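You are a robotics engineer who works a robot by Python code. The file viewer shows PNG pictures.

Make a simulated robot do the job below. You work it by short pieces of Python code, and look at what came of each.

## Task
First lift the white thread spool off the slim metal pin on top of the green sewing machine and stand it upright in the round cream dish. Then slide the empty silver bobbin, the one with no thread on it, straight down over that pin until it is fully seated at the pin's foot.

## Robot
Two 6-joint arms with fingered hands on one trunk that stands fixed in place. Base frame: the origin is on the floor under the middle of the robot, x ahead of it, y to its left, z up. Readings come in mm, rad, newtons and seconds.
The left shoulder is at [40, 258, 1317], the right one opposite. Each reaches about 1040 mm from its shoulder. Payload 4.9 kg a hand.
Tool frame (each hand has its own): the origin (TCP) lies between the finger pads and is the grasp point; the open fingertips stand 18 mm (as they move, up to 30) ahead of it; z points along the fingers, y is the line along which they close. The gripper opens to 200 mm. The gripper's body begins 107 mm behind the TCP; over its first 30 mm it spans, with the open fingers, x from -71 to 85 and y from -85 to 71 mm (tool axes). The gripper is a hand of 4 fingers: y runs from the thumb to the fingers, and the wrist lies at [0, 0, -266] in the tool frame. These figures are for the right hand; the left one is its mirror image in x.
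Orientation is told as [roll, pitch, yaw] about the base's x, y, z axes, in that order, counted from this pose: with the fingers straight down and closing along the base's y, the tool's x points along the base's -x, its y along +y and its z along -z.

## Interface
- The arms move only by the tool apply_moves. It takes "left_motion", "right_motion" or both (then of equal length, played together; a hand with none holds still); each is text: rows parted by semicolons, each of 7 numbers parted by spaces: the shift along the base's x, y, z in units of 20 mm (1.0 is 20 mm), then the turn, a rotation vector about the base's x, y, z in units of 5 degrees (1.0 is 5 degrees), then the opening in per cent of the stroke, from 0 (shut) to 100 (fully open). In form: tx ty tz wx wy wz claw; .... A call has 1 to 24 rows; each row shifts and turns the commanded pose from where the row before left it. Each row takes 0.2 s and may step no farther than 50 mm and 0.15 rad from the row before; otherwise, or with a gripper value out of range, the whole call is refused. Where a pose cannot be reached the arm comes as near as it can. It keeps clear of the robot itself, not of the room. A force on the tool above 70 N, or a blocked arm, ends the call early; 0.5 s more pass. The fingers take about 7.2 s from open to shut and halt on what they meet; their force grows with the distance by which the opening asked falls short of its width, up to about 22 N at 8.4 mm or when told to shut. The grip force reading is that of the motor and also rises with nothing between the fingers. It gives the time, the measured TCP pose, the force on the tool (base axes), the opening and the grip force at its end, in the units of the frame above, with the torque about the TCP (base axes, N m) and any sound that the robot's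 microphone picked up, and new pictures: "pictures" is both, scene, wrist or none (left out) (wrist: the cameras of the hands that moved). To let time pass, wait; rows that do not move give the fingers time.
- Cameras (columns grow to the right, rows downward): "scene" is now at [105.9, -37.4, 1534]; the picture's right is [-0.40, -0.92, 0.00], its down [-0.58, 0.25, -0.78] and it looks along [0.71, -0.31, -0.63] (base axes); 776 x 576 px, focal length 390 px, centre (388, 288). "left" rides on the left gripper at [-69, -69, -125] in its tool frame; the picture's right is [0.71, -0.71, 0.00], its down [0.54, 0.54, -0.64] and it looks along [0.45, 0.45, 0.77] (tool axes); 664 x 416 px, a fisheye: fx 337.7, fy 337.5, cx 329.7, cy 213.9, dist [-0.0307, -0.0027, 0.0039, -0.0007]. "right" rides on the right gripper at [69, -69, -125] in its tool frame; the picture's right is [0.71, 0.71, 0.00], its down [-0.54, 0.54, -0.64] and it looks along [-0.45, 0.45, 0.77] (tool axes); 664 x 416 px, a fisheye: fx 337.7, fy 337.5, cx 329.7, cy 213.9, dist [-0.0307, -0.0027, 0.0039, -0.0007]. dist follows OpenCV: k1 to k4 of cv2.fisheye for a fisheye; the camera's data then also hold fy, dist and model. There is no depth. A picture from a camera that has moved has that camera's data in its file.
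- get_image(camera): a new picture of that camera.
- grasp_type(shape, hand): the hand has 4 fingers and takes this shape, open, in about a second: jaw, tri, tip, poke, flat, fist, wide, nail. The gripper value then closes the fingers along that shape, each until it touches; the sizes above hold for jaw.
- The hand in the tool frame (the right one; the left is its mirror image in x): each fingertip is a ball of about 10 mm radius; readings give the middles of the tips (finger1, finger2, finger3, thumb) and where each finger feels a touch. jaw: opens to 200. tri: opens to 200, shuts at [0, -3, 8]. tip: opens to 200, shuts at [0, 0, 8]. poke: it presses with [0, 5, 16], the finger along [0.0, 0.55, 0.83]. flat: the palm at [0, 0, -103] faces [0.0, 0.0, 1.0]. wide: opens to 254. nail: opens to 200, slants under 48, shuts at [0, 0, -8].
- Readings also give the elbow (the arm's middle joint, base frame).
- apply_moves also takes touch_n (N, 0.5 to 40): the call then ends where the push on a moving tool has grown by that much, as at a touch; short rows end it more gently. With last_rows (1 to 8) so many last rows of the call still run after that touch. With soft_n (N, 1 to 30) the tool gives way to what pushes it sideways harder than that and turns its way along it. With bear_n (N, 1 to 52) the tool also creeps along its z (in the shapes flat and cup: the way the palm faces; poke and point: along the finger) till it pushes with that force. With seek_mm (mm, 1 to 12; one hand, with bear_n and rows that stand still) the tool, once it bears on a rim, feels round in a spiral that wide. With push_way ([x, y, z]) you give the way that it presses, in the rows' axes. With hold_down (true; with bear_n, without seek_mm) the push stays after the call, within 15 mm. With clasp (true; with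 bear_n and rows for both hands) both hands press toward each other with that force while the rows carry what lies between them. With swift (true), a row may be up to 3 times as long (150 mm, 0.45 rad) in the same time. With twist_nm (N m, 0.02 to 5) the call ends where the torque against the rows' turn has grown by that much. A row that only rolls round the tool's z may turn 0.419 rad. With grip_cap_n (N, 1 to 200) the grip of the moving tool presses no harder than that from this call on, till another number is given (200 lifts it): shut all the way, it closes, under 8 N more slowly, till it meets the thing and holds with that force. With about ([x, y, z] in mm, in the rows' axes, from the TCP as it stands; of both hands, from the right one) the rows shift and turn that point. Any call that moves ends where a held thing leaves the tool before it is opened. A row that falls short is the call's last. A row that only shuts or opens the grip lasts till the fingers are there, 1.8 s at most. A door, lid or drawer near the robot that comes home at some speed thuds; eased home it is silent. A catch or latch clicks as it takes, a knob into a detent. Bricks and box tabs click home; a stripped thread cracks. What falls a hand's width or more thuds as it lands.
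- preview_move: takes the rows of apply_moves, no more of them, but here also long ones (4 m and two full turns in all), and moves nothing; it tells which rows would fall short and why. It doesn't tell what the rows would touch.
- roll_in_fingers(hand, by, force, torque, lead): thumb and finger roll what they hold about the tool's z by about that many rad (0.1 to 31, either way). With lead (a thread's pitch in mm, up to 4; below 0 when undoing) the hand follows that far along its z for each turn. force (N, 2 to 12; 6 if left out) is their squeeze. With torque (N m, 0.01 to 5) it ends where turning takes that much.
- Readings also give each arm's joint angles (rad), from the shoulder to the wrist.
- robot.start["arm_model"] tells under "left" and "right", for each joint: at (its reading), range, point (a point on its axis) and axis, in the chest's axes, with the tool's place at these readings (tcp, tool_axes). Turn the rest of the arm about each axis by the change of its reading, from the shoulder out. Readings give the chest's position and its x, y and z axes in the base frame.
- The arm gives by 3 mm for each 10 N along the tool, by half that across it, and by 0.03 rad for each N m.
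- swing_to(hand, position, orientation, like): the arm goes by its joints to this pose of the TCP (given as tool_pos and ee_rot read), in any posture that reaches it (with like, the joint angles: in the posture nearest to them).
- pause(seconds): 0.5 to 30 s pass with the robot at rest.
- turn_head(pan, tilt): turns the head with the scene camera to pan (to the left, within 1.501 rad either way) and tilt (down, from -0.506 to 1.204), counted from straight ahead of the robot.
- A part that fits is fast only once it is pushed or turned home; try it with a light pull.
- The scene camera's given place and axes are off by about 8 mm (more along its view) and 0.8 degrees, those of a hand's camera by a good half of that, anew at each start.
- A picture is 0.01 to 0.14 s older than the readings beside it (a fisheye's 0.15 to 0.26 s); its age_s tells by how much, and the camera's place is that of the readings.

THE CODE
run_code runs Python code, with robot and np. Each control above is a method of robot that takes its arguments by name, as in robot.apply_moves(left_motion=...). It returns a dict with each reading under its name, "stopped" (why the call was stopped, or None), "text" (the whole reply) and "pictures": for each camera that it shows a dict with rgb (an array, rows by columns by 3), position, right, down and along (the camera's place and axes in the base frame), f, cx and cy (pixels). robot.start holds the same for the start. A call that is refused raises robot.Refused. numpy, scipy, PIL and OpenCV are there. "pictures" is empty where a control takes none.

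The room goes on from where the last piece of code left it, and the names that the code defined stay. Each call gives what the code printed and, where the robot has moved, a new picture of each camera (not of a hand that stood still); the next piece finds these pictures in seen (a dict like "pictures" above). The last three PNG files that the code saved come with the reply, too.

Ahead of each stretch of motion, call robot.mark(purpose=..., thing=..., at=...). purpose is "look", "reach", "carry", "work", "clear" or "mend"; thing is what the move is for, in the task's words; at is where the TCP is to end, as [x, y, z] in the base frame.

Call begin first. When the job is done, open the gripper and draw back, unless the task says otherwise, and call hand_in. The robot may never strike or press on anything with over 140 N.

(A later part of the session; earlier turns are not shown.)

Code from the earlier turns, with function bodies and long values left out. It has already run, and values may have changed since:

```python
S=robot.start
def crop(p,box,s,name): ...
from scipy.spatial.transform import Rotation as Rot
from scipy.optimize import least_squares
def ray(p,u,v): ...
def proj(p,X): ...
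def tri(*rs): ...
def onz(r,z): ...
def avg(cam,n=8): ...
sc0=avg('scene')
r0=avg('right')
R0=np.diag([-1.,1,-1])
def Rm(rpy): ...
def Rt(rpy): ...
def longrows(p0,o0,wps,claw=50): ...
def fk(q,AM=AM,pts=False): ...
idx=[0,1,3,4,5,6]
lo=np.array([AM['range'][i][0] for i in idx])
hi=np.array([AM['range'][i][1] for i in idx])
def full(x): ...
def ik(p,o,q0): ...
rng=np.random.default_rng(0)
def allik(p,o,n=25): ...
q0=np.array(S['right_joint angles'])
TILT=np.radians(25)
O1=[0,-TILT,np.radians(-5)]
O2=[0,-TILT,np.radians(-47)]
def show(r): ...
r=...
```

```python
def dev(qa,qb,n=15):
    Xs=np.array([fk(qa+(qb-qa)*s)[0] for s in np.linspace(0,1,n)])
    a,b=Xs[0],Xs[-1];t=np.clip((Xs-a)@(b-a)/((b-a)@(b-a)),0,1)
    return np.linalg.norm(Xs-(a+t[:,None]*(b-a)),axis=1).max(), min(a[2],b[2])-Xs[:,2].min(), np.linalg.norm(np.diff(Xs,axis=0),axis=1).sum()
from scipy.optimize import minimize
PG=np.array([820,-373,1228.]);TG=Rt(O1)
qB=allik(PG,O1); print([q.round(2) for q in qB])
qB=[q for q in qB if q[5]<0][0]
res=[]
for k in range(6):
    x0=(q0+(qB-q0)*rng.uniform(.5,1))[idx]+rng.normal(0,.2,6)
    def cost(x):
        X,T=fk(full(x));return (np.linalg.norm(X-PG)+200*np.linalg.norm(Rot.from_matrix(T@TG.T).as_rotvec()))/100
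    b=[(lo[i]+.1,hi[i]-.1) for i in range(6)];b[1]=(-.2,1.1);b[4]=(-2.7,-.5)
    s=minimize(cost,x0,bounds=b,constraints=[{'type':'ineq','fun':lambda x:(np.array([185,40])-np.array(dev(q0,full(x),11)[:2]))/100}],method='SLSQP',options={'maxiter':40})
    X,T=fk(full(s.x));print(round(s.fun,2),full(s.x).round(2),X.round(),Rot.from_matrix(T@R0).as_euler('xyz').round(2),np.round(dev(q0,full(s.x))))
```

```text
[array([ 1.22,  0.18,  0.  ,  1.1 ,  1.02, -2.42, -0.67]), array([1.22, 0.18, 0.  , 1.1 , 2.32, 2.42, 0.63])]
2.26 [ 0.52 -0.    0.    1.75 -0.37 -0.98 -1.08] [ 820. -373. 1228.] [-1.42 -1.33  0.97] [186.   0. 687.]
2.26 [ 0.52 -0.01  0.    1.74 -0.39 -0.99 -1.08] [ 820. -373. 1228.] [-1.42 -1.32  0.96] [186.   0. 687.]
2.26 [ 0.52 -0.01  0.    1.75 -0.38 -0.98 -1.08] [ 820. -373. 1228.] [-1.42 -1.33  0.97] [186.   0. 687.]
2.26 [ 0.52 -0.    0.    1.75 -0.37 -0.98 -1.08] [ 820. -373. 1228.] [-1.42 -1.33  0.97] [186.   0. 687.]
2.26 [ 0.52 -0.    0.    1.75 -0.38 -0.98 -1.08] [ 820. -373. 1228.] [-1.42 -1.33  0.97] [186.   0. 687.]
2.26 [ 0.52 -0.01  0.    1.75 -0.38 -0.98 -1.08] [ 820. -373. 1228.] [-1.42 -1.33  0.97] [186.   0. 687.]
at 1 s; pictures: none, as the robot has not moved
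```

```python
qs=np.array([.52,0,0,1.75,-.37,-.98,-1.08]);c=[]
for x in (640,700,760):
  for y in (-380,-450,-520):
    for z in (1200,1260):
      for tilt in (50,60,70,80):
        for yaw in (-30,-5,20):
            o=[0,-np.radians(tilt),np.radians(yaw)]
            q,e=ik(np.array([x,y,z]),o,qs)
            if e<1 and q[5]<0: c.append((np.round(dev(q0,q)).tolist(),x,y,z,tilt,yaw,q.round(2).tolist()))
c.sort()
for k in c[:30]: print(k)
```

```text
([189.0, 5.0, 617.0], 640, -380, 1260, 80, -5, [0.12, 1.11, 0.0, 2.37, 0.59, -1.2, -0.29])
([194.0, 0.0, 598.0], 640, -380, 1200, 80, -5, [-0.03, 1.02, 0.0, 2.35, 0.4, -1.09, -0.32])
([209.0, 0.0, 671.0], 700, -380, 1260, 80, 20, [0.17, 1.2, 0.0, 2.03, 1.26, -0.58, -1.23])
([212.0, 0.0, 724.0], 760, -380, 1200, 80, -30, [0.43, -0.03, 0.0, 1.92, -0.28, -1.24, -0.82])
([213.0, 0.0, 630.0], 700, -450, 1200, 80, -5, [0.08, 1.04, 0.0, 2.11, 0.48, -0.88, -0.5])
([213.0, 0.0, 664.0], 700, -380, 1200, 80, 20, [0.07, 1.14, 0.0, 2.01, 1.18, -0.49, -1.3])
([213.0, 0.0, 679.0], 700, -380, 1200, 80, -5, [0.18, 0.61, 0.0, 2.18, 0.47, -1.12, -0.77])
([214.0, 0.0, 708.0], 700, -380, 1260, 80, -5, [0.32, 0.64, 0.0, 2.2, 0.6, -1.29, -0.74])
([214.0, 3.0, 751.0], 700, -380, 1260, 80, -30, [0.43, -0.04, 0.0, 2.13, -0.16, -1.46, -0.88])
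([215.0, 0.0, 719.0], 700, -380, 1200, 80, -30, [0.3, -0.04, 0.0, 2.11, -0.24, -1.3, -0.85])
([215.0, 0.0, 754.0], 760, -380, 1260, 80, -30, [0.54, -0.03, 0.0, 1.93, -0.2, -1.37, -0.85])
([216.0, 0.0, 654.0], 700, -450, 1260, 80, -5, [0.2, 1.09, 0.0, 2.13, 0.65, -0.99, -0.51])
([218.0, 14.0, 761.0], 640, -380, 1260, 80, -30, [0.33, -0.06, 0.0, 2.31, -0.13, -1.53, -0.91])
([222.0, 0.0, 736.0], 760, -380, 1200, 80, -5, [0.34, 0.43, 0.0, 2.0, 0.45, -1.09, -0.98])
([224.0, 0.0, 728.0], 640, -380, 1200, 80, -30, [0.18, -0.06, 0.0, 2.29, -0.22, -1.35, -0.88])
([226.0, 0.0, 764.0], 760, -380, 1260, 80, -5, [0.45, 0.44, 0.0, 2.01, 0.55, -1.25, -0.95])
([227.0, 0.0, 717.0], 640, -380, 1260, 70, -5, [0.3, 0.96, 0.0, 2.33, 0.93, -1.52, -0.44])
([229.0, 0.0, 642.0], 700, -520, 1200, 70, -5, [-0.01, 1.48, 0.0, 1.99, 0.78, -0.72, -0.41])
([229.0, 0.0, 680.0], 640, -380, 1200, 70, -5, [0.13, 0.97, 0.0, 2.33, 0.75, -1.35, -0.44])
([230.0, 0.0, 727.0], 760, -450, 1200, 80, -5, [0.3, 0.7, 0.0, 1.93, 0.57, -0.95, -0.9])
([234.0, 0.0, 749.0], 760, -450, 1200, 80, -30, [0.42, 0.23, 0.0, 1.91, -0.07, -1.28, -0.71])
([235.0, 0.0, 753.0], 760, -450, 1260, 80, -5, [0.41, 0.72, 0.0, 1.95, 0.68, -1.09, -0.89])
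([236.0, 0.0, 778.0], 760, -450, 1260, 80, -30, [0.54, 0.23, 0.0, 1.92, 0.02, -1.41, -0.74])
([237.0, 0.0, 725.0], 760, -520, 1200, 80, -5, [0.25, 0.92, 0.0, 1.83, 0.67, -0.76, -0.89])
([239.0, 0.0, 735.0], 700, -450, 1200, 80, -30, [0.29, 0.31, 0.0, 2.1, 0.01, -1.38, -0.63])
([239.0, 0.0, 765.0], 700, -450, 1260, 80, -30, [0.42, 0.32, 0.0, 2.11, 0.12, -1.53, -0.65])
([243.0, 0.0, 690.0], 700, -520, 1260, 70, -5, [0.15, 1.45, 0.0, 1.99, 1.0, -0.85, -0.55])
([243.0, 1.0, 753.0], 640, -450, 1260, 80, -30, [0.3, 0.48, 0.0, 2.3, 0.25, -1.67, -0.49])
([244.0, 0.0, 751.0], 760, -520, 1260, 80, -5, [0.36, 0.95, 0.0, 1.85, 0.79, -0.89, -0.89])
([244.0, 0.0, 753.0], 700, -380, 1200, 70, 20, [0.22, 1.06, 0.0, 2.0, 1.34, -0.88, -1.26])
at 1 s; pictures: none, as the robot has not moved
```

```python
from scipy.spatial.transform import Slerp
for p,tilt,yaw in (([640,-380,1260],80,-5),([680,-370,1250],85,-10),([700,-360,1250],85,-10),([680,-350,1250],82,-10),([720,-370,1250],88,-15)):
    o=[0,-np.radians(tilt),np.radians(yaw)]
    q,e=ik(np.array(p),o,qs);print(p,tilt,yaw,q.round(2),np.round(dev(q0,q,41)))
    sl=Slerp([0,1],Rot.concatenate([Rm(o),Rm(O1)]))
    for s in np.linspace(0,1,6)[1:]:
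        q,e=ik(np.array(p)+(PG-p)*s,sl(s).as_euler('xyz'),q);print('     ',q.round(2),round(e,1))
```

```text
[640, -380, 1260] 80 -5 [ 0.12  1.11  0.    2.37  0.59 -1.2  -0.29] [189.   5. 620.]
      [ 0.4   0.68  0.    2.22  0.88 -1.62 -0.63] 0.0
      [ 0.62  0.46  0.    2.03  1.   -1.98 -0.68] 0.0
      [ 0.82  0.32  0.    1.79  1.06 -2.23 -0.66] 0.0
      [ 1.    0.24  0.    1.49  1.08 -2.39 -0.63] 0.0
      [ 1.22  0.18  0.    1.1   1.02 -2.42 -0.67] 0.0
[680, -370, 1250] 85 -10 [ 0.22  0.49  0.    2.27  0.33 -1.24 -0.75] [198.   0. 677.]
      [ 0.42  0.42  0.    2.16  0.59 -1.57 -0.79] 0.0
      [ 0.62  0.34  0.    1.99  0.78 -1.88 -0.77] 0.0
      [ 0.81  0.27  0.    1.77  0.92 -2.14 -0.72] 0.0
      [ 1.    0.22  0.    1.48  1.01 -2.34 -0.66] 0.0
      [ 1.22  0.18  0.    1.1   1.02 -2.42 -0.67] 0.0
[700, -360, 1250] 85 -10 [ 0.28  0.36  0.    2.21  0.29 -1.23 -0.86] [198.   0. 693.]
      [ 0.46  0.34  0.    2.11  0.54 -1.56 -0.85] 0.0
      [ 0.64  0.3   0.    1.96  0.74 -1.87 -0.8 ] 0.0
      [ 0.82  0.25  0.    1.74  0.89 -2.13 -0.74] 0.0
      [ 1.01  0.21  0.    1.47  0.99 -2.32 -0.68] 0.0
      [ 1.22  0.18  0.    1.1   1.02 -2.42 -0.67] 0.0
[680, -350, 1250] 82 -10 [ 0.28  0.34  0.    2.28  0.36 -1.37 -0.84] [204.   0. 711.]
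      [ 0.46  0.32  0.    2.16  0.59 -1.68 -0.81] 0.0
      [ 0.65  0.28  0.    1.98  0.78 -1.95 -0.76] 0.0
      [ 0.83  0.25  0.    1.76  0.92 -2.19 -0.7 ] 0.0
      [ 1.01  0.21  0.    1.48  1.01 -2.35 -0.65] 0.0
      [ 1.22  0.18  0.    1.1   1.02 -2.42 -0.67] 0.0
[720, -370, 1250] 88 -15 [ 0.3   0.24  0.    2.14  0.09 -1.14 -0.9 ] [192.   0. 685.]
      [ 0.47  0.26  0.    2.07  0.38 -1.49 -0.89] 0.0
      [ 0.64  0.25  0.    1.93  0.61 -1.8  -0.83] 0.0
      [ 0.83  0.23  0.    1.73  0.8  -2.08 -0.76] 0.0
      [ 1.01  0.21  0.    1.46  0.95 -2.3  -0.69] 0.0
      [ 1.22  0.18  0.    1.1   1.02 -2.42 -0.67] 0.0
at 1 s; pictures: none, as the robot has not moved
```

```python
robot.mark(purpose='reach',thing='white thread spool',at=[875,-378,1112])
for p,tilt,yaw in (([680,-375,1250],86,-10),([690,-375,1250],89,-12),([640,-380,1250],82,-8)):
    o=[0,-np.radians(tilt),np.radians(yaw)]
    q,e=ik(np.array(p),o,qs)
    try:
        r=robot.swing_to(hand='right',position=p,orientation=[float(a) for a in o],like=[float(a) for a in q]); print(p,tilt,yaw); show(r); CP=np.array(p,float);CO=o; break
    except robot.Refused as e: print('refused',p,e)
```

```text
refused [680, -375, 1250] it found no way there; nothing moved
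refused [690, -375, 1250] it found no way there; nothing moved
[640, -380, 1250] 82 -8
{'stopped': None, 'clock': 7.0, 'tool_pos': [640.1, -380.4, 1250.2], 'ee_rot': [0.028, -1.431, -0.162], 'contact_force': [0.6, -0.2, -0.4], 'torque': [0.02, 0.01, -0.03], 'width': 199.7, 'grasp_force': 0.0, 'shape': 'tip', 'fingertips': [[144.5, -0.2, -12.8], [-0.2, 109.0, 7.7], [-145.6, 0.0, -12.7], [0.3, -109.6, 7.8]], 'joint angles': [-0.295, 2.262, 0.0, 2.37, 0.284, -1.176, 1.07], 'elbow': [141.0, -546.5, 1535.5]}
at 7 s; pictures: scene, right
```

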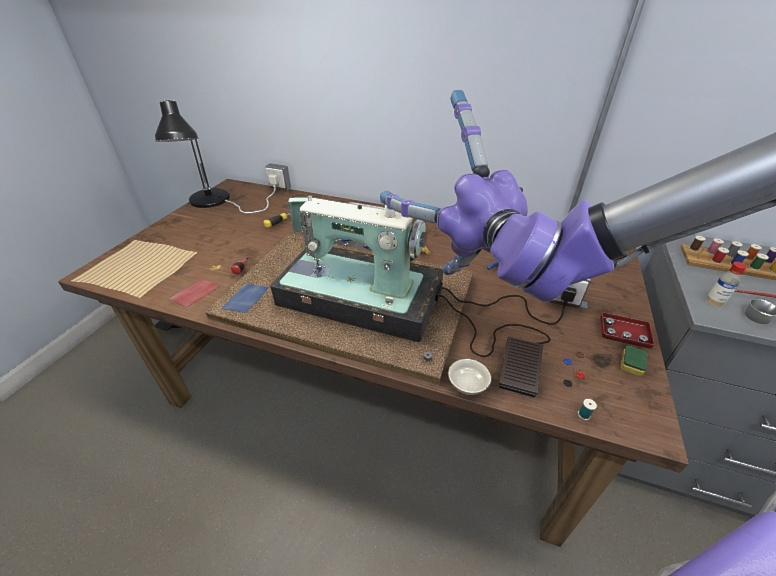

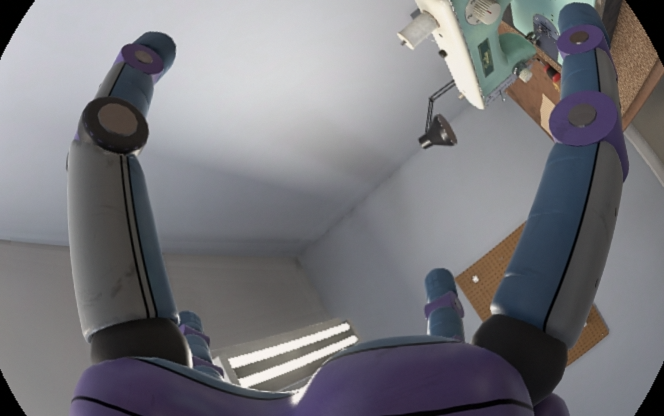

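```python
V={}
def snap(name,r,n=6):
    p=avg('right',n);p['tp']=np.array(r['right_tool_pos']);p['rot']=np.array(r['right_ee_rot']);p['tips']=np.array(r['right_fingertips']);V[name]=p
    p['scene']=avg('scene',n);return p
r0['tp']=np.array(S['right_tool_pos']);r0['rot']=np.array(S['right_ee_rot']);r0['tips']=np.array(S['right_fingertips']);r0['scene']=sc0;V['start']=r0
snap('level',r)
q1=np.array(r['right_joint angles'])
def dev2(qa,qb,n=21):
    ss=np.linspace(0,1,n);Xs=np.array([fk(qa+(qb-qa)*s)[0] for s in ss])
    return np.linalg.norm(Xs-(Xs[0]+ss[:,None]*(Xs[-1]-Xs[0])),axis=1).max()
print('done swing',dev(q0,q1),dev2(q0,q1),'asked',q.round(2),dev(q0,q),dev2(q0,q))
c=[]
for x in (700,760,820):
  for y in (-330,-380,-430):
    for z in (1230,1280):
      for tilt in (25,40,55,70,80):
        for yaw in (-20,-5):
            o=[0,-np.radians(tilt),np.radians(yaw)]
            q,e=ik(np.array([x,y,z]),o,[.7,.3,0,1.8,.7,-1.8,-.7])
            if e<1 and q[5]<0: c.append((np.round(dev(q1,q)).tolist(),round(dev2(q1,q)),x,y,z,tilt,yaw,q.round(2).tolist()))
c.sort()
for t in (25,40,55,70,80):
    for k in [k for k in c if k[5]==t][:6]: print(k)
```

```text
done swing (np.float64(119.53071294759899), np.float64(13.72750730046846), np.float64(446.28703573136397)) 171.44539537669849 asked [ 0.11  0.91  0.    2.38  0.48 -1.26 -0.39] (np.float64(193.936146245477), np.float64(0.0), np.float64(634.3607453162147)) 225.98045426020622
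([368.0, 54.0, 969.0], 406, 760, -330, 1230, 25, -5, [1.08, 0.13, 0.0, 1.41, 1.38, -2.86, -0.24])
([383.0, 41.0, 946.0], 398, 760, -380, 1230, 25, -5, [1.09, 0.24, 0.0, 1.38, 1.4, -2.79, -0.33])
([390.0, 42.0, 967.0], 405, 760, -380, 1230, 25, -20, [1.1, 0.18, 0.0, 1.38, 1.25, -2.83, -0.1])
([394.0, 32.0, 937.0], 394, 760, -430, 1230, 25, -5, [1.1, 0.33, 0.0, 1.33, 1.39, -2.69, -0.46])
([399.0, 33.0, 953.0], 400, 760, -430, 1230, 25, -20, [1.11, 0.27, 0.0, 1.34, 1.25, -2.73, -0.22])
([408.0, 23.0, 976.0], 409, 760, -430, 1280, 25, -5, [1.21, 0.32, 0.0, 1.27, 1.49, -2.84, -0.34])
([253.0, 11.0, 608.0], 264, 700, -430, 1230, 40, -5, [0.79, 0.54, 0.0, 1.82, 1.42, -2.41, -0.48])
([261.0, 31.0, 679.0], 292, 700, -330, 1230, 40, -5, [0.81, 0.21, 0.0, 1.89, 1.29, -2.67, -0.34])
([265.0, 0.0, 647.0], 281, 700, -430, 1280, 40, -5, [0.92, 0.5, 0.0, 1.77, 1.53, -2.59, -0.37])
([268.0, 12.0, 646.0], 278, 700, -430, 1230, 40, -20, [0.82, 0.38, 0.0, 1.83, 1.22, -2.58, -0.24])
([269.0, 21.0, 638.0], 277, 700, -380, 1230, 40, -5, [0.8, 0.38, 0.0, 1.86, 1.37, -2.55, -0.39])
([276.0, 32.0, 718.0], 307, 700, -330, 1230, 40, -20, [0.83, 0.05, 0.0, 1.87, 0.97, -2.72, -0.22])
([175.0, 2.0, 421.0], 185, 700, -430, 1230, 55, -5, [0.56, 0.7, 0.0, 2.0, 1.16, -1.86, -0.65])
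([187.0, 0.0, 459.0], 204, 700, -430, 1280, 55, -5, [0.7, 0.66, 0.0, 1.97, 1.24, -2.02, -0.61])
([195.0, 16.0, 510.0], 225, 700, -330, 1230, 55, -5, [0.62, 0.26, 0.0, 2.07, 0.92, -2.15, -0.66])
([199.0, 7.0, 463.0], 205, 700, -380, 1230, 55, -5, [0.6, 0.49, 0.0, 2.05, 1.06, -2.03, -0.63])
([202.0, 2.0, 484.0], 211, 700, -430, 1230, 55, -20, [0.62, 0.43, 0.0, 2.01, 0.86, -2.12, -0.49])
([211.0, 0.0, 518.0], 228, 700, -430, 1280, 55, -20, [0.75, 0.41, 0.0, 1.98, 0.94, -2.27, -0.44])
([100.0, 0.0, 250.0], 108, 700, -430, 1230, 70, -5, [0.32, 0.88, 0.0, 2.11, 0.86, -1.32, -0.66])
([109.0, 0.0, 279.0], 124, 700, -430, 1280, 70, -5, [0.45, 0.86, 0.0, 2.1, 0.97, -1.47, -0.66])
([129.0, 10.0, 353.0], 158, 700, -330, 1230, 70, -5, [0.42, 0.3, 0.0, 2.19, 0.63, -1.65, -0.85])
([130.0, 3.0, 302.0], 135, 700, -380, 1230, 70, -5, [0.38, 0.6, 0.0, 2.16, 0.77, -1.52, -0.74])
([140.0, 0.0, 337.0], 147, 700, -430, 1230, 70, -20, [0.42, 0.47, 0.0, 2.13, 0.53, -1.68, -0.62])
([145.0, 0.0, 364.0], 161, 700, -430, 1280, 70, -20, [0.55, 0.46, 0.0, 2.12, 0.62, -1.81, -0.61])
([64.0, 0.0, 170.0], 69, 700, -430, 1230, 80, -5, [0.17, 0.94, 0.0, 2.14, 0.57, -1.02, -0.58])
([67.0, 0.0, 186.0], 79, 700, -430, 1280, 80, -5, [0.29, 0.96, 0.0, 2.15, 0.7, -1.14, -0.6])
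([91.0, 10.0, 266.0], 119, 700, -330, 1230, 80, -5, [0.29, 0.32, 0.0, 2.22, 0.43, -1.31, -0.93])
([93.0, 2.0, 217.0], 96, 700, -380, 1230, 80, -5, [0.25, 0.63, 0.0, 2.19, 0.53, -1.2, -0.75])
([104.0, 0.0, 256.0], 110, 700, -430, 1230, 80, -20, [0.3, 0.48, 0.0, 2.16, 0.29, -1.38, -0.65])
([106.0, 0.0, 275.0], 121, 700, -430, 1280, 80, -20, [0.42, 0.48, 0.0, 2.16, 0.39, -1.51, -0.66])
at 7 s; pictures: none, as the robot has not moved
```

```python
robot.mark(purpose='reach',thing='white thread spool',at=[875,-378,1112])
for p,tilt,yaw in (([725,-378,1240],66,-5),([735,-375,1240],72,-6),([740,-370,1240],78,-8)):
    o=[0,-np.radians(tilt),np.radians(yaw)]
    q,e=ik(np.array(p),o,[.7,.3,0,1.8,.7,-1.8,-.7]);print(q.round(2),dev(q1,q),dev2(q1,q))
    if q[1]>.53: continue
    try:
        r=robot.swing_to(hand='right',position=p,orientation=[float(a) for a in o],like=[float(a) for a in q]); print(p,tilt,yaw); show(r); CP=np.array(p,float);CO=o; snap('mid',r); break
    except robot.Refused as e: print('refused',p,e)
print(robot.preview_move(right_motion=longrows(CP,CO,[([835,-374,1200],O1),([878,-378,1090],O1),([878,-378,1185],O1),([760,-400,1150],[0,-TILT,-.3]),([600,-450,950],O2),([578,-454,785],O2),([667,-389,785],O2)]))['text'])
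```

```text
[ 0.52  0.48  0.    2.06  0.82 -1.68 -0.79] (np.float64(170.31220004009296), np.float64(5.680533816729167), np.float64(399.1775133955997)) 176.6163441593064
refused [725, -378, 1240] it found no way there; nothing moved
[ 0.46  0.44  0.    2.07  0.66 -1.5  -0.85] (np.float64(153.75663446716132), np.float64(5.138963474254979), np.float64(366.2141147955584)) 160.93933867726446
refused [735, -375, 1240] it found no way there; nothing moved
[ 0.41  0.37  0.    2.08  0.47 -1.34 -0.9 ] (np.float64(137.31794630335241), np.float64(4.891586491666885), np.float64(334.7195294650423)) 146.15944589306073
refused [740, -370, 1240] it found no way there; nothing moved
right hand would fall short: row 1, 2, 3, 4, 5, 6, 7 (row 1: joint 2 at its end (1 is at the shoulder); short by 155.0 mm and 0.768 rad; another posture of the arm reaches the last pose)
right fingertips at the last pose, as now bent (base frame): [[574.0, -289.0, 736.0], [749.0, -317.0, 778.0], [753.0, -481.0, 858.0], [589.0, -466.0, 778.0]]
at 7 s; pictures: scene
```

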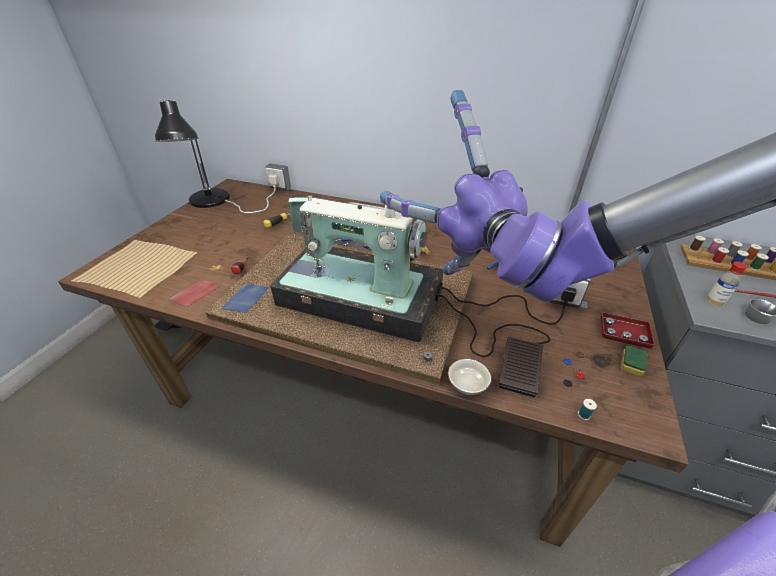

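```python
TP=np.array([[0,0,0],[146,0,-12],[0,110,8],[-146,0,-12],[0,-110,8],[0,0,-266],[69,-69,-125]],float)
def dev3(qa,qb,n=21):
    ss=np.linspace(0,1,n);F=[fk(qa+(qb-qa)*s) for s in ss]
    Xs=np.array([X+TP@T.T for X,T in F])
    d=np.linalg.norm(Xs-(Xs[0]+ss[:,None,None]*(Xs[-1]-Xs[0])),axis=2).max(0)
    sink=np.minimum(Xs[0,:,2],Xs[-1,:,2])-Xs[:,:,2].min(0)
    sl=Slerp([0,1],Rot.from_matrix([F[0][1],F[-1][1]]))
    ang=max((sl(s).inv()*Rot.from_matrix(f[1])).magnitude() for s,f in zip(ss,F))
    return d.round(),sink.round(),round(ang,2)
print('ok',dev3(q0,q1))
print('no',dev3(q1,np.array([0.41,0.37,0,2.08,0.47,-1.34,-0.9])))
print('no',dev3(q0,np.array([0.11,0.91,0,2.38,0.48,-1.26,-0.39])))
for s in np.linspace(0,1,11):
    X,T,P=fk(q1+(np.array([0.41,0.37,0,2.08,0.47,-1.34,-0.9])-q1)*s,pts=True);print(X.round(),T[:,2].round(2),P[3].round(),P[5].round())
```

```text
ok (array([171., 148., 156., 202., 225.,  31., 125.]), array([14.,  0.,  0., 10., 57.,  0.,  0.]), 0.72)
no (array([146., 139., 152., 149., 151.,  75., 110.]), array([6., 6., 5., 6., 7., 0., 7.]), 0.28)
no (array([225., 223., 217., 262., 303.,  59., 173.]), array([ 0.,  0.,  0., 11., 48.,  0.,  0.]), 1.31)
[ 642. -378. 1250.] [ 0.98 -0.13 -0.14] [ 142. -545. 1535.] [ 381. -343. 1287.]
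[ 646. -416. 1274.] [ 0.98 -0.2  -0.08] [ 114. -585. 1484.] [ 387. -362. 1297.]
[ 648. -451. 1289.] [ 0.96 -0.27 -0.05] [  92. -613. 1425.] [ 392. -380. 1302.]
[ 649. -480. 1293.] [ 0.95 -0.32 -0.04] [  78. -628. 1360.] [ 397. -394. 1304.]
[ 651. -501. 1289.] [ 0.93 -0.36 -0.05] [  74. -630. 1292.] [ 404. -404. 1302.]
[ 656. -511. 1279.] [ 0.92 -0.38 -0.07] [  80. -619. 1224.] [ 412. -409. 1298.]
[ 666. -510. 1265.] [ 0.92 -0.38 -0.11] [  95. -594. 1162.] [ 422. -408. 1293.]
[ 681. -495. 1251.] [ 0.92 -0.36 -0.14] [ 117. -558. 1106.] [ 435. -400. 1289.]
[ 699. -466. 1241.] [ 0.94 -0.31 -0.17] [ 146. -511. 1062.] [ 450. -385. 1287.]
[ 719. -423. 1237.] [ 0.95 -0.23 -0.2 ] [ 178. -455. 1029.] [ 466. -362. 1289.]
[ 740. -368. 1243.] [ 0.97 -0.13 -0.2 ] [ 211. -392. 1010.] [ 482. -333. 1297.]
at 7 s; pictures: none, as the robot has not moved
```

```python
for p,tilt,yaw in (([725,-378,1240],66,-5),([740,-370,1240],78,-8),([780,-370,1240],60,-5),([820,-373,1228],25,-5),([790,-371,1260],25,-5),([878,-378,1110],25,-5),([878,-378,1110],45,-5),([700,-430,1230],80,-5),([667,-389,785],25,-47),([578,-454,785],25,-47)):
    o=[0,-np.radians(tilt),np.radians(yaw)]
    rr=robot.preview_move(right_motion=longrows(CP,CO,[(p,o)]))
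    print(p,tilt,yaw,rr['text'].split('\n')[0])
print(rr.keys())
```

```text
[725, -378, 1240] 66 -5 right hand would fall short: row 1 (row 1: joint 2 at its end (1 is at the shoulder); short by 29.0 mm and 0.087 rad; another posture of the arm reaches the last pose)
[740, -370, 1240] 78 -8 right hand would fall short: row 1 (row 1: joint 2 at its end (1 is at the shoulder); short by 57.0 mm and 0.035 rad; another posture of the arm reaches the last pose)
[780, -370, 1240] 60 -5 right hand would fall short: row 1 (row 1: joint 2 at its end (1 is at the shoulder); short by 91.0 mm and 0.244 rad; another posture of the arm reaches the last pose)
[820, -373, 1228] 25 -5 right hand would fall short: row 1 (row 1: joint 2 at its end (1 is at the shoulder); short by 139.0 mm and 0.768 rad; another posture of the arm reaches the last pose)
[790, -371, 1260] 25 -5 right hand would fall short: row 1 (row 1: joint 2 at its end (1 is at the shoulder); short by 112.0 mm and 0.733 rad; another posture of the arm reaches the last pose)
[878, -378, 1110] 25 -5 right hand would fall short: row 1 (row 1: joint 2 at its end (1 is at the shoulder); short by 221.0 mm and 0.803 rad; another posture of the arm reaches the last pose)
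[878, -378, 1110] 45 -5 right hand would fall short: row 1 (row 1: joint 2 at its end (1 is at the shoulder); short by 217.0 mm and 0.506 rad; another posture of the arm reaches the last pose)
[700, -430, 1230] 80 -5 every row is in reach
[667, -389, 785] 25 -47 right hand would fall short: row 1 (row 1: joint 2 at its end (1 is at the shoulder); short by 395.0 mm and 1.012 rad; another posture of the arm reaches the last pose)
[578, -454, 785] 25 -47 right hand would fall short: row 1 (row 1: joint 2 at its end (1 is at the shoulder); short by 308.0 mm and 0.768 rad; another posture of the arm reaches the last pose)
dict_keys(['stopped', 'text', 'right hand would fall short', 'right fingertips at the last pose, as now bent (base frame)', 'pictures'])
at 7 s; pictures: scene
```

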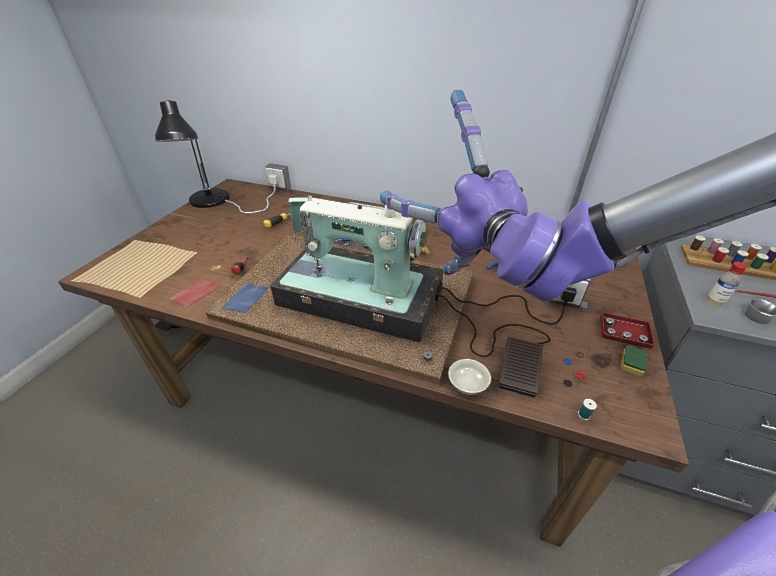

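```python
c=[]
for x in (660,690,720):
  for y in (-360,-385,-410):
    for z in (1220,1250):
      for tilt in (66,74,82,88):
        for yaw in (-20,-12,-5):
            o=[0,-np.radians(tilt),np.radians(yaw)]
            q,e=ik(np.array([x,y,z]),o,[.4,.4,0,2.1,.5,-1.4,-.7])
            if e<1 and q[5]<0 and q[1]<.52: c.append((round(dev(q1,q)[0]),[x,y,z],tilt,yaw,q.round(3).tolist()))
c.sort()
for k in c[:4]:print(k)
cand=[]
for lim in (115,100,85,70):
    cc=[k for k in c if k[0]<=lim and k not in cand]
    if cc: cand.append(min(cc,key=lambda k:np.linalg.norm(np.array(k[4])-qB)))
robot.mark(purpose='reach',thing='white thread spool',at=[875,-378,1112])
for d,p,tilt,yaw,q in cand:
    o=[0.,float(-np.radians(tilt)),float(np.radians(yaw))]
    try:
        r=robot.swing_to(hand='right',position=p,orientation=o,like=q); print(d,p,tilt,yaw); show(r); CP=np.array(p,float);CO=o; snap('mid',r); break
    except robot.Refused as e: print('refused',d,p,tilt,yaw,e)
```

```text
(54, [660, -360, 1220], 88, -12, [0.093, 0.374, 0.0, 2.31, 0.116, -1.105, -0.781])
(56, [660, -410, 1250], 88, -20, [0.174, 0.474, 0.0, 2.291, 0.108, -1.271, -0.613])
(57, [660, -360, 1250], 88, -12, [0.162, 0.392, 0.0, 2.327, 0.191, -1.201, -0.774])
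(59, [660, -410, 1220], 88, -20, [0.107, 0.454, 0.0, 2.275, 0.027, -1.184, -0.607])
refused 103 [660, -410, 1250] 74 -20 it found no way there; nothing moved
refused 97 [660, -360, 1220] 74 -12 it found no way there; nothing moved
refused 74 [660, -410, 1250] 82 -20 it found no way there; nothing moved
refused 70 [660, -360, 1220] 82 -12 it found no way there; nothing moved
at 7 s; pictures: scene
```

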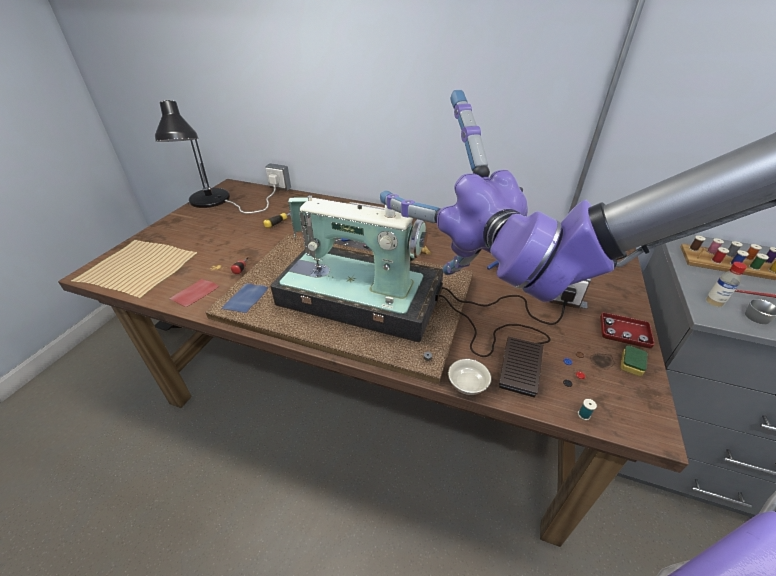

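```python
def pose_of(q):
    X,T=fk(q);return X,Rot.from_matrix(T@R0).as_euler('xyz')
qe=np.array([0.52,0.48,0,2.06,0.82,-1.68,-0.79])
for n in (8,14,20):
  for ex in (0,5,12):
    w=[]
    for s in np.linspace(0,1,n+1)[1:]:
        q=q1+(qe-q1)*s;X,o=pose_of(q);X=X+[0,-ex*np.exp(-((q[1]-np.pi/2)/.35)**2),0];w.append((X,o))
    w.append(([835,-374,1200],O1))
    rr=robot.preview_move(right_motion=longrows(CP,CO,w));print(n,ex,rr['text'].split('\n')[0])
```

```text
8 0 right hand would fall short: row 8, 9 (row 8: joint 2 at its end (1 is at the shoulder); short by 39.0 mm and 0.087 rad; another posture of the arm reaches the last pose)
8 5 right hand would fall short: row 8, 9 (row 8: joint 2 at its end (1 is at the shoulder); short by 39.0 mm and 0.087 rad; another posture of the arm reaches the last pose)
8 12 right hand would fall short: row 3 (row 3: the arm can't take that pose from this posture; short by 22.0 mm and 0.052 rad; another posture of the arm reaches the last pose)
14 0 right hand would fall short: row 14, 15 (row 14: joint 2 at its end (1 is at the shoulder); short by 38.0 mm and 0.087 rad; another posture of the arm reaches the last pose)
14 5 right hand would fall short: row 14, 15 (row 14: joint 2 at its end (1 is at the shoulder); short by 38.0 mm and 0.087 rad; another posture of the arm reaches the last pose)
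14 12 right hand would fall short: row 5, 6 (row 5: the arm can't take that pose from this posture; short by 13.0 mm and 0.017 rad; another posture of the arm reaches the last pose)
20 0 right hand would fall short: row 20, 21 (row 20: joint 2 at its end (1 is at the shoulder); short by 37.0 mm and 0.087 rad; another posture of the arm reaches the last pose)
20 5 every row is in reach
20 12 right hand would fall short: row 7, 8, 9 (row 7: the arm can't take that pose from this posture; short by 19.0 mm and 0.035 rad; another posture of the arm reaches the last pose)
at 7 s; pictures: scene
```

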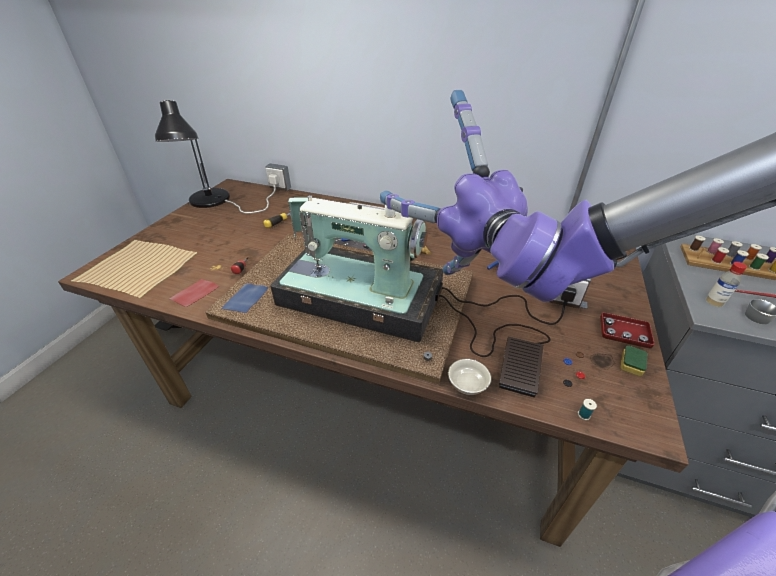

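```python
def wrist(q): return fk(q,pts=True)[2][5]
def wy(j2,x,z):
    s=least_squares(lambda a:wrist([a[0],j2,0,a[1],0,0,0])[[0,2]]-[x,z],[0,2.3]);return wrist([s.x[0],j2,0,s.x[1],0,0,0]),s.x
W0=wrist(q1);off=CP-(W0+266*Rt(CO)[:,2]);print(W0,off)
OE=[0,-np.radians(66),np.radians(-5)]
def cross(n,ex,dz,roll=0):
    w=[];sl=Slerp([0,1],Rot.concatenate([Rm(CO),Rm(OE)]))
    for s in np.linspace(0,1,n+1)[1:]:
        j2=q1[1]+(0.5-q1[1])*s
        x=W0[0]+95*s**2.5
        z=W0[2]+np.interp(s,[0,.25,.6,1],[0,dz*.5,-dz*.5,35])
        W,_=wy(j2,x,z);W=W+[0,-ex*np.exp(-((j2-np.pi/2)/.35)**2),0]
        o=sl(s**2).as_euler('xyz');w.append((W+266*Rt(o)[:,2]+off,o))
    return w
for dz in (20,40,70):
  for n in (14,20):
    out=[]
    for ex in (-2,0,2,4,6,9):
        w=cross(n,ex,dz)+[([835,-374,1200],O1)]
        t=robot.preview_move(right_motion=longrows(CP,CO,w))['text'].split('\n')[0]
        out.append('OK' if t.startswith('every') else ('up' if str(n+1)+' (' in t else 'short:'+t.split('short by ')[1][:5]))
    print(dz,n,out)
```

```text
[ 381.48401802 -342.73759452 1287.15253649] [-2.33182358 -0.60263716 -0.13249164]
20 14 ['up', 'up', 'OK', 'short:5.0 m', 'short:12.0 ', 'short:4.0 m']
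20 20 ['up', 'OK', 'short:6.0 m', 'short:5.0 m', 'short:9.0 m', 'short:5.0 m']
40 14 ['up', 'up', 'OK', 'short:6.0 m', 'short:15.0 ', 'short:4.0 m']
40 20 ['up', 'OK', 'short:8.0 m', 'short:6.0 m', 'short:11.0 ', 'short:6.0 m']
70 14 ['up', 'up', 'OK', 'OK', 'short:20.0 ', 'short:5.0 m']
70 20 ['OK', 'OK', 'short:7.0 m', 'short:7.0 m', 'short:14.0 ', 'short:7.0 m']
at 7 s; pictures: scene
```

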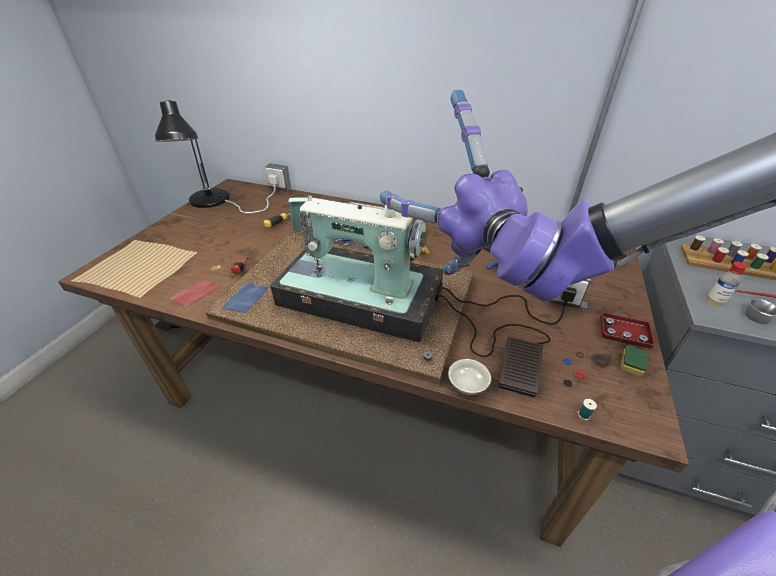

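```python
def rows_of(p0,o0,wps,claws):
    rows=[];p=np.array(p0,float);o=Rm(o0)
    for (q,oo),c in zip(wps,claws):
        q=np.array(q,float);oo=Rm(oo)
        rv=np.degrees((oo*o.inv()).as_rotvec())/5
        rows.append(' '.join('%.4f'%x for x in list((q-p)/20)+list(rv)+[c]));p,o=q,oo
    return '; '.join(rows)
w=cross(14,3,70)
print([a.round().tolist() for a,b in w])
t=robot.preview_move(right_motion=longrows(CP,CO,w+[([835,-374,1200],O1)]))['text'];print(t)
if t.startswith('every'):
    robot.mark(purpose='reach',thing='white thread spool',at=[875,-378,1112])
    r=robot.apply_moves(right_motion=rows_of(CP,CO,w,np.linspace(100,65,15)[1:]));show(r)
    CP,CO=w[-1];CL=65
    snap('mid',r)
```

```text
[[640.0, -390.0, 1260.0], [641.0, -399.0, 1268.0], [642.0, -408.0, 1277.0], [643.0, -416.0, 1272.0], [646.0, -423.0, 1254.0], [650.0, -429.0, 1236.0], [654.0, -433.0, 1217.0], [660.0, -435.0, 1197.0], [666.0, -432.0, 1192.0], [674.0, -426.0, 1198.0], [683.0, -417.0, 1203.0], [693.0, -407.0, 1207.0], [704.0, -394.0, 1211.0], [716.0, -378.0, 1214.0]]
every row is in reach
right fingertips at the last pose, as now bent (base frame): [[699.0, -362.0, 1150.0], [848.0, -266.0, 1193.0], [961.0, -385.0, 1273.0], [829.0, -484.0, 1193.0]]
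{'stopped': None, 'clock': 8.5, 'tool_pos': [646.1, -420.1, 1261.0], 'ee_rot': [-0.005, -1.399, -0.127], 'contact_force': [-0.5, -1.3, 0.4], 'torque': [0.02, -0.03, 0.04], 'width': 171.4, 'grasp_force': 0.1, 'shape': 'tip', 'fingertips': [[141.7, -1.1, -9.0], [0.1, 88.4, 11.8], [-142.0, -0.5, -8.4], [0.3, -91.1, 10.1]], 'joint angles': [-0.059, 1.649, 0.0, 2.32, 0.433, -1.026, 0.258], 'elbow': [72.5, -629.6, 1343.3], 'right hand out of reach, approached as far as the arm can': "row 5 (row 5: the arm can't take that pose from this posture; short by 8.0 mm and 0.0 rad)", "right joints allow a turn about the tool's z of": [2.967, -3.316]}
at 9 s; pictures: scene, right
```

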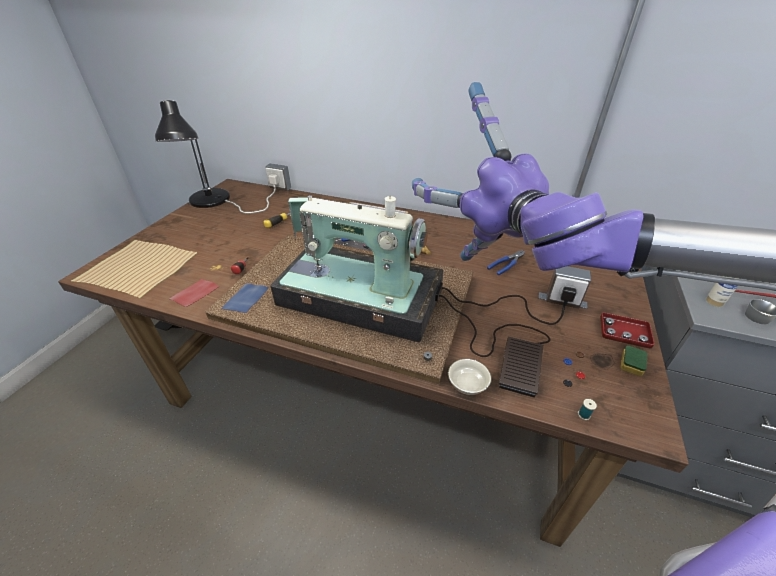

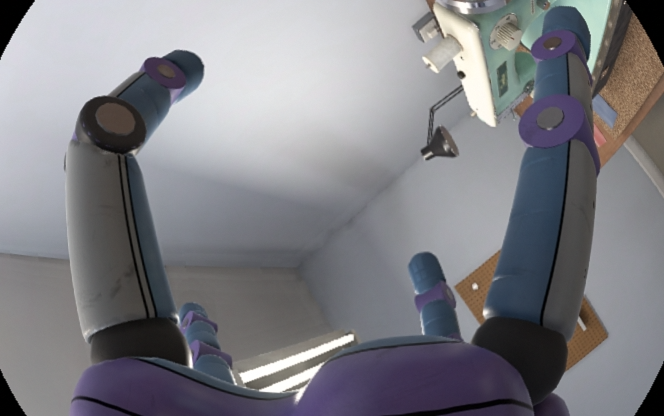

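```python
print(r['text'])
CP=np.array(r['right_tool_pos']);CO=r['right_ee_rot'];q2=np.array(r['right_joint angles'])
rr=robot.preview_move(right_motion='0 0 0 0 0 0 85');print(rr['text']);print((CP+np.array(r['right_fingertips'])@Rt(CO).T).round(1))
W0=wrist(q2);off=CP-(W0+266*Rt(CO)[:,2]);print(W0,off)
def cross(n,ex,dz):
    w=[];sl=Slerp([0,1],Rot.concatenate([Rm(CO),Rm(OE)]))
    for s in np.linspace(0,1,n+1)[1:]:
        j2=q2[1]+(0.5-q2[1])*s
        x=W0[0]+90*s**2
        z=W0[2]+np.interp(s,[0,.4,1],[0,-dz,30])
        W,_=wy(j2,x,z);W=W+[0,-ex*np.exp(-((j2-np.pi/2)/.35)**2),0]
        o=sl(s**1.5).as_euler('xyz');w.append((W+266*Rt(o)[:,2]+off,o))
    return w
for dz in (15,30,50):
  for n in (7,10,14,20):
    out=[]
    for ex in (-3,-2,-1,0,1,2,4):
        w=cross(n,ex,dz)+[([835,-374,1200],O1)]
        t=robot.preview_move(right_motion=longrows(CP,CO,w))['text'].split('\n')[0]
        out.append('OK' if t.startswith('every') else ('up' if str(n+1)+' (' in t else 'short:'+t.split('short by ')[1][:5]))
    print(dz,n,out)
```

```text
clock: 8.5
left_tool_pos: [328.2, 363.8, 1283.2]
left_ee_rot: [0.0, 0.0, 0.001]
left_contact_force: [0.4, -1.0, -0.2]
left_torque: [0.03, -0.01, 0.0]
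left_width: 199.8
left_grasp_force: 0.1
left_shape: jaw
left_fingertips: [[-109.9, -0.2, 8.1], [1.1, 110.4, 7.6], [110.2, -0.1, 8.4], [0.2, -110.6, 7.9]]
left_joint angles: [0.419, 2.297, 0.0, 2.272, -1.316, 1.796, -1.625]
left_elbow: [-31.9, 538.1, 1558.4]
right_tool_pos: [646.1, -420.1, 1261.0]
right_ee_rot: [-0.005, -1.399, -0.127]
right_contact_force: [-0.5, -1.3, 0.4]
right_torque: [0.02, -0.03, 0.04]
right_width: 171.4
right_grasp_force: 0.1
right_shape: tip
right_fingertips: [[141.7, -1.1, -9.0], [0.1, 88.4, 11.8], [-142.0, -0.5, -8.4], [0.3, -91.1, 10.1]]
right_joint angles: [-0.059, 1.649, 0.0, 2.32, 0.433, -1.026, 0.258]
right_elbow: [72.5, -629.6, 1343.3]
right hand out of reach, approached as far as the arm can: row 5 (row 5: the arm can't take that pose from this posture; short by 8.0 mm and 0.0 rad)
right joints allow a turn about the tool's z of: [2.967, -3.316]
chest position: [1.7, 0.5, 1316.5]
chest axes: [[1.0, 0.0, 0.0], [0.0, 1.0, 0.0001], [0.0, -0.0001, 1.0]]
head pan, tilt: [-0.41, 0.684]
every row is in reach
right fingertips at the last pose, as now bent (base frame): [[613.0, -415.0, 1122.0], [668.0, -333.0, 1259.0], [661.0, -421.0, 1402.0], [643.0, -511.0, 1259.0]]
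[[ 613.1 -417.  1122.9]
 [ 669.2 -334.  1258.8]
 [ 661.9 -422.6 1402.3]
 [ 643.9 -511.7 1259.1]]
[ 388.06835755 -383.17618566 1305.99055183] [-1.77019871 -2.40964455  0.48224675]
15 7 ['OK', 'OK', 'OK', 'OK', 'OK', 'OK', 'short:7.0 m']
15 10 ['OK', 'OK', 'OK', 'OK', 'OK', 'short:3.0 m', 'short:6.0 m']
15 14 ['OK', 'OK', 'OK', 'OK', 'OK', 'OK', 'short:5.0 m']
15 20 ['OK', 'OK', 'OK', 'OK', 'OK', 'OK', 'short:4.0 m']
30 7 ['OK', 'OK', 'OK', 'OK', 'OK', 'OK', 'short:8.0 m']
30 10 ['OK', 'OK', 'OK', 'OK', 'OK', 'short:4.0 m', 'short:8.0 m']
30 14 ['OK', 'OK', 'OK', 'OK', 'OK', 'short:4.0 m', 'short:6.0 m']
30 20 ['OK', 'OK', 'OK', 'OK', 'OK', 'short:4.0 m', 'short:5.0 m']
50 7 ['OK', 'OK', 'OK', 'OK', 'OK', 'OK', 'short:11.0 ']
50 10 ['OK', 'OK', 'OK', 'OK', 'OK', 'short:6.0 m', 'short:11.0 ']
50 14 ['OK', 'OK', 'OK', 'OK', 'OK', 'short:5.0 m', 'short:9.0 m']
50 20 ['OK', 'OK', 'OK', 'OK', 'OK', 'short:4.0 m', 'short:6.0 m']
at 9 s; pictures: scene
```

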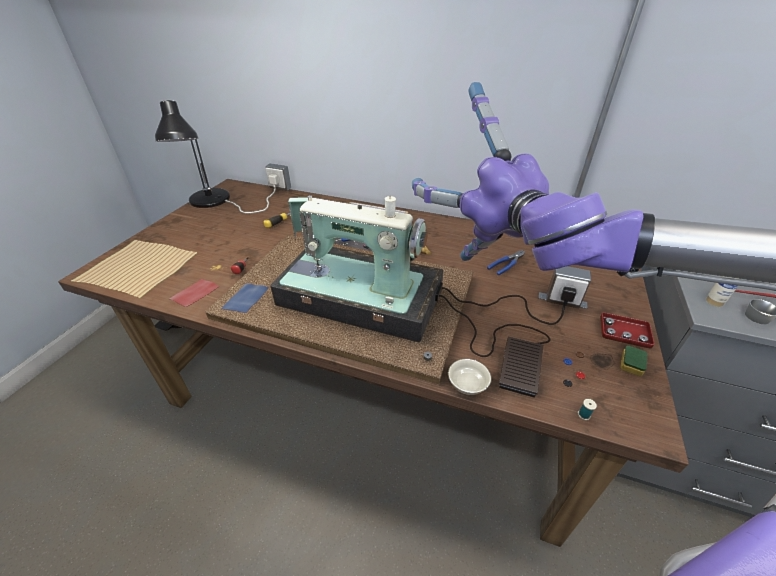

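```python
w=cross(10,-2,30)
pa,oa=w[-1];PG=np.array([830,-374,1205.]);sl=Slerp([0,1],Rot.concatenate([Rm(oa),Rm(O1)]))
for s in np.linspace(0,1,12)[1:]:
    s=np.sin(s*np.pi/2);w.append((pa+(PG-pa)*s,sl(min(s,1)).as_euler('xyz')))
robot.mark(purpose='reach',thing='white thread spool',at=[875,-378,1112])
r=robot.apply_moves(right_motion=rows_of(CP,CO,w,np.linspace(85,35,len(w)+1)[1:]));show(r)
CP,CO=w[-1];CL=35
snap('pre',r);
```

```text
{'stopped': 'stopped in row 21 (right hand): the arm was blocked; the commanded pose is now the measured one', 'clock': 13.8, 'tool_pos': [770.9, -402.5, 1206.5], 'ee_rot': [0.319, -0.838, -0.144], 'contact_force': [0.3, 0.1, -0.3], 'torque': [0.03, -0.02, 0.0], 'width': 71.3, 'grasp_force': 0.1, 'shape': 'tip', 'fingertips': [[143.7, 0.3, -11.2], [0.2, 44.7, 8.2], [-145.3, 0.5, -11.7], [0.2, -45.1, 8.5]], 'joint angles': [-0.525, 2.58, 0.0, 1.646, 0.356, 0.239, 0.648], 'elbow': [227.2, -456.0, 1575.1], "right joints allow a turn about the tool's z of": [0.0, 0.0]}
at 14 s; pictures: scene, right
```

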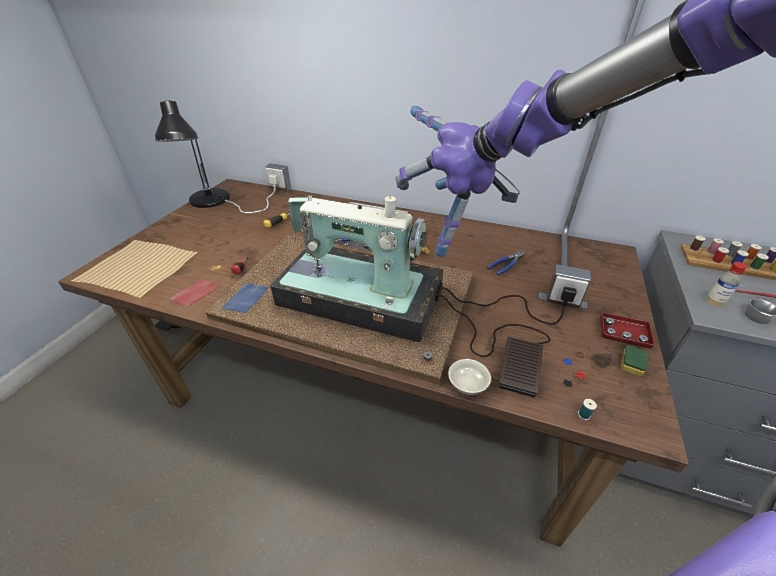

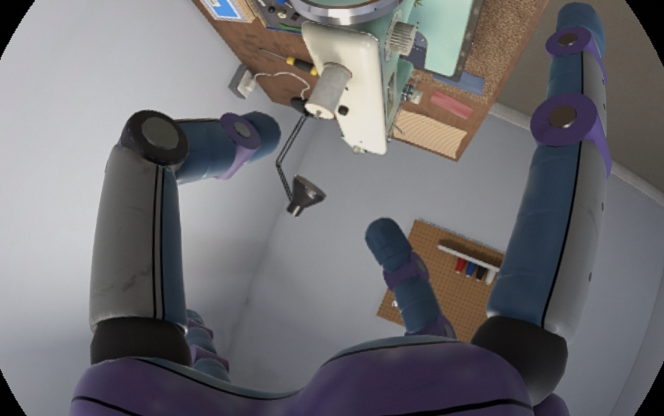

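```python
CP=np.array(r['right_tool_pos']);CO=r['right_ee_rot'];q3=np.array(r['right_joint angles'])
c=[]
for x in (620,680,740):
  for y in (-380,-450,-520):
    for z in (1220,1300):
      for tilt in (50,65,80):
        for yaw in (-45,-25,-5):
            o=[0,-np.radians(tilt),np.radians(yaw)]
            q,e=ik(np.array([x,y,z]),o,[.4,.4,0,2.1,.5,-1.4,-.7])
            if e<1 and q[5]<0 and q[1]<.52: c.append((np.round(dev(q3,q)).tolist(),[x,y,z],tilt,yaw,q.round(2).tolist()))
c.sort()
for k in c[:14]:print(k)
import inspect
print(robot.swing_to.__doc__)
```

```text
([113.0, 2.0, 331.0], [620, -520, 1220], 80, -45, [0.24, 0.5, 0.0, 2.21, 0.06, -1.73, -0.3])
([122.0, 0.0, 387.0], [680, -520, 1220], 80, -45, [0.37, 0.35, 0.0, 2.03, -0.09, -1.58, -0.45])
([125.0, 17.0, 321.0], [680, -450, 1220], 80, -25, [0.25, 0.5, 0.0, 2.19, 0.22, -1.43, -0.55])
([128.0, 0.0, 371.0], [620, -520, 1300], 80, -45, [0.43, 0.51, 0.0, 2.22, 0.22, -1.91, -0.36])
([137.0, 0.0, 421.0], [680, -520, 1300], 80, -45, [0.55, 0.35, 0.0, 2.04, 0.03, -1.73, -0.51])
([143.0, 70.0, 359.0], [620, -380, 1220], 80, -25, [0.16, 0.11, 0.0, 2.39, 0.02, -1.48, -0.81])
([145.0, 34.0, 348.0], [620, -450, 1220], 80, -45, [0.27, 0.05, 0.0, 2.24, -0.31, -1.57, -0.63])
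([150.0, 0.0, 364.0], [680, -450, 1300], 80, -25, [0.44, 0.51, 0.0, 2.19, 0.39, -1.64, -0.57])
([150.0, 9.0, 380.0], [620, -380, 1300], 80, -25, [0.39, 0.12, 0.0, 2.4, 0.17, -1.75, -0.8])
([161.0, 0.0, 379.0], [620, -450, 1300], 80, -45, [0.47, 0.05, 0.0, 2.24, -0.2, -1.76, -0.7])
([166.0, 11.0, 413.0], [740, -450, 1220], 80, -25, [0.39, 0.35, 0.0, 2.0, 0.13, -1.32, -0.71])
([167.0, 80.0, 410.0], [620, -380, 1220], 80, -45, [0.25, -0.4, 0.0, 2.22, -0.73, -1.26, -0.9])
([169.0, 0.0, 515.0], [620, -520, 1300], 65, -45, [0.63, 0.51, 0.0, 2.14, 0.66, -2.35, -0.18])
([169.0, 18.0, 409.0], [680, -450, 1220], 80, -45, [0.39, 0.03, 0.0, 2.05, -0.36, -1.5, -0.62])
None
at 14 s; pictures: none, as the robot has not moved
```

```python
done=False
for p,tilt,yaw in (([720,-450,1240],80,-25),([690,-450,1240],84,-25),([680,-520,1240],82,-45),([620,-515,1240],82,-46),([680,-520,1320],82,-45)):
    o=[0.,float(-np.radians(tilt)),float(np.radians(yaw))]
    q,e=ik(np.array(p),o,[.4,.4,0,2.1,.5,-1.4,-.7]);print(q.round(2),np.round(dev(q3,q)),round(dev2(q3,q)))
    if q[1]>.52: continue
    robot.mark(purpose='mend',thing='arm posture to reach the white thread spool',at=p)
    try:
        r=robot.swing_to(hand='right',position=p,orientation=o,like=[float(a) for a in q]); print(p,tilt,yaw); show(r); CP=np.array(p,float);CO=o; snap('mid2',r); break
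    except robot.Refused as e: print('refused',p,tilt,yaw,e)
```

```text
[ 0.39  0.4   0.    2.07  0.2  -1.41 -0.67] [153.   0. 383.] 179
refused [720, -450, 1240] 80 -25 it found no way there; nothing moved
[ 0.27  0.47  0.    2.17  0.14 -1.35 -0.59] [125.   6. 314.] 145
refused [690, -450, 1240] 84 -25 it found no way there; nothing moved
[ 0.39  0.35  0.    2.04 -0.11 -1.57 -0.47] [118.   0. 377.] 173
refused [680, -520, 1240] 82 -45 it found no way there; nothing moved
[ 0.27  0.44  0.    2.22 -0.01 -1.71 -0.36] [117.   0. 331.] 137
refused [620, -515, 1240] 82 -46 it found no way there; nothing moved
[ 0.57  0.35  0.    2.04  0.01 -1.72 -0.54] [136.   0. 418.] 190
refused [680, -520, 1320] 82 -45 it found no way there; nothing moved
at 14 s; pictures: scene
```

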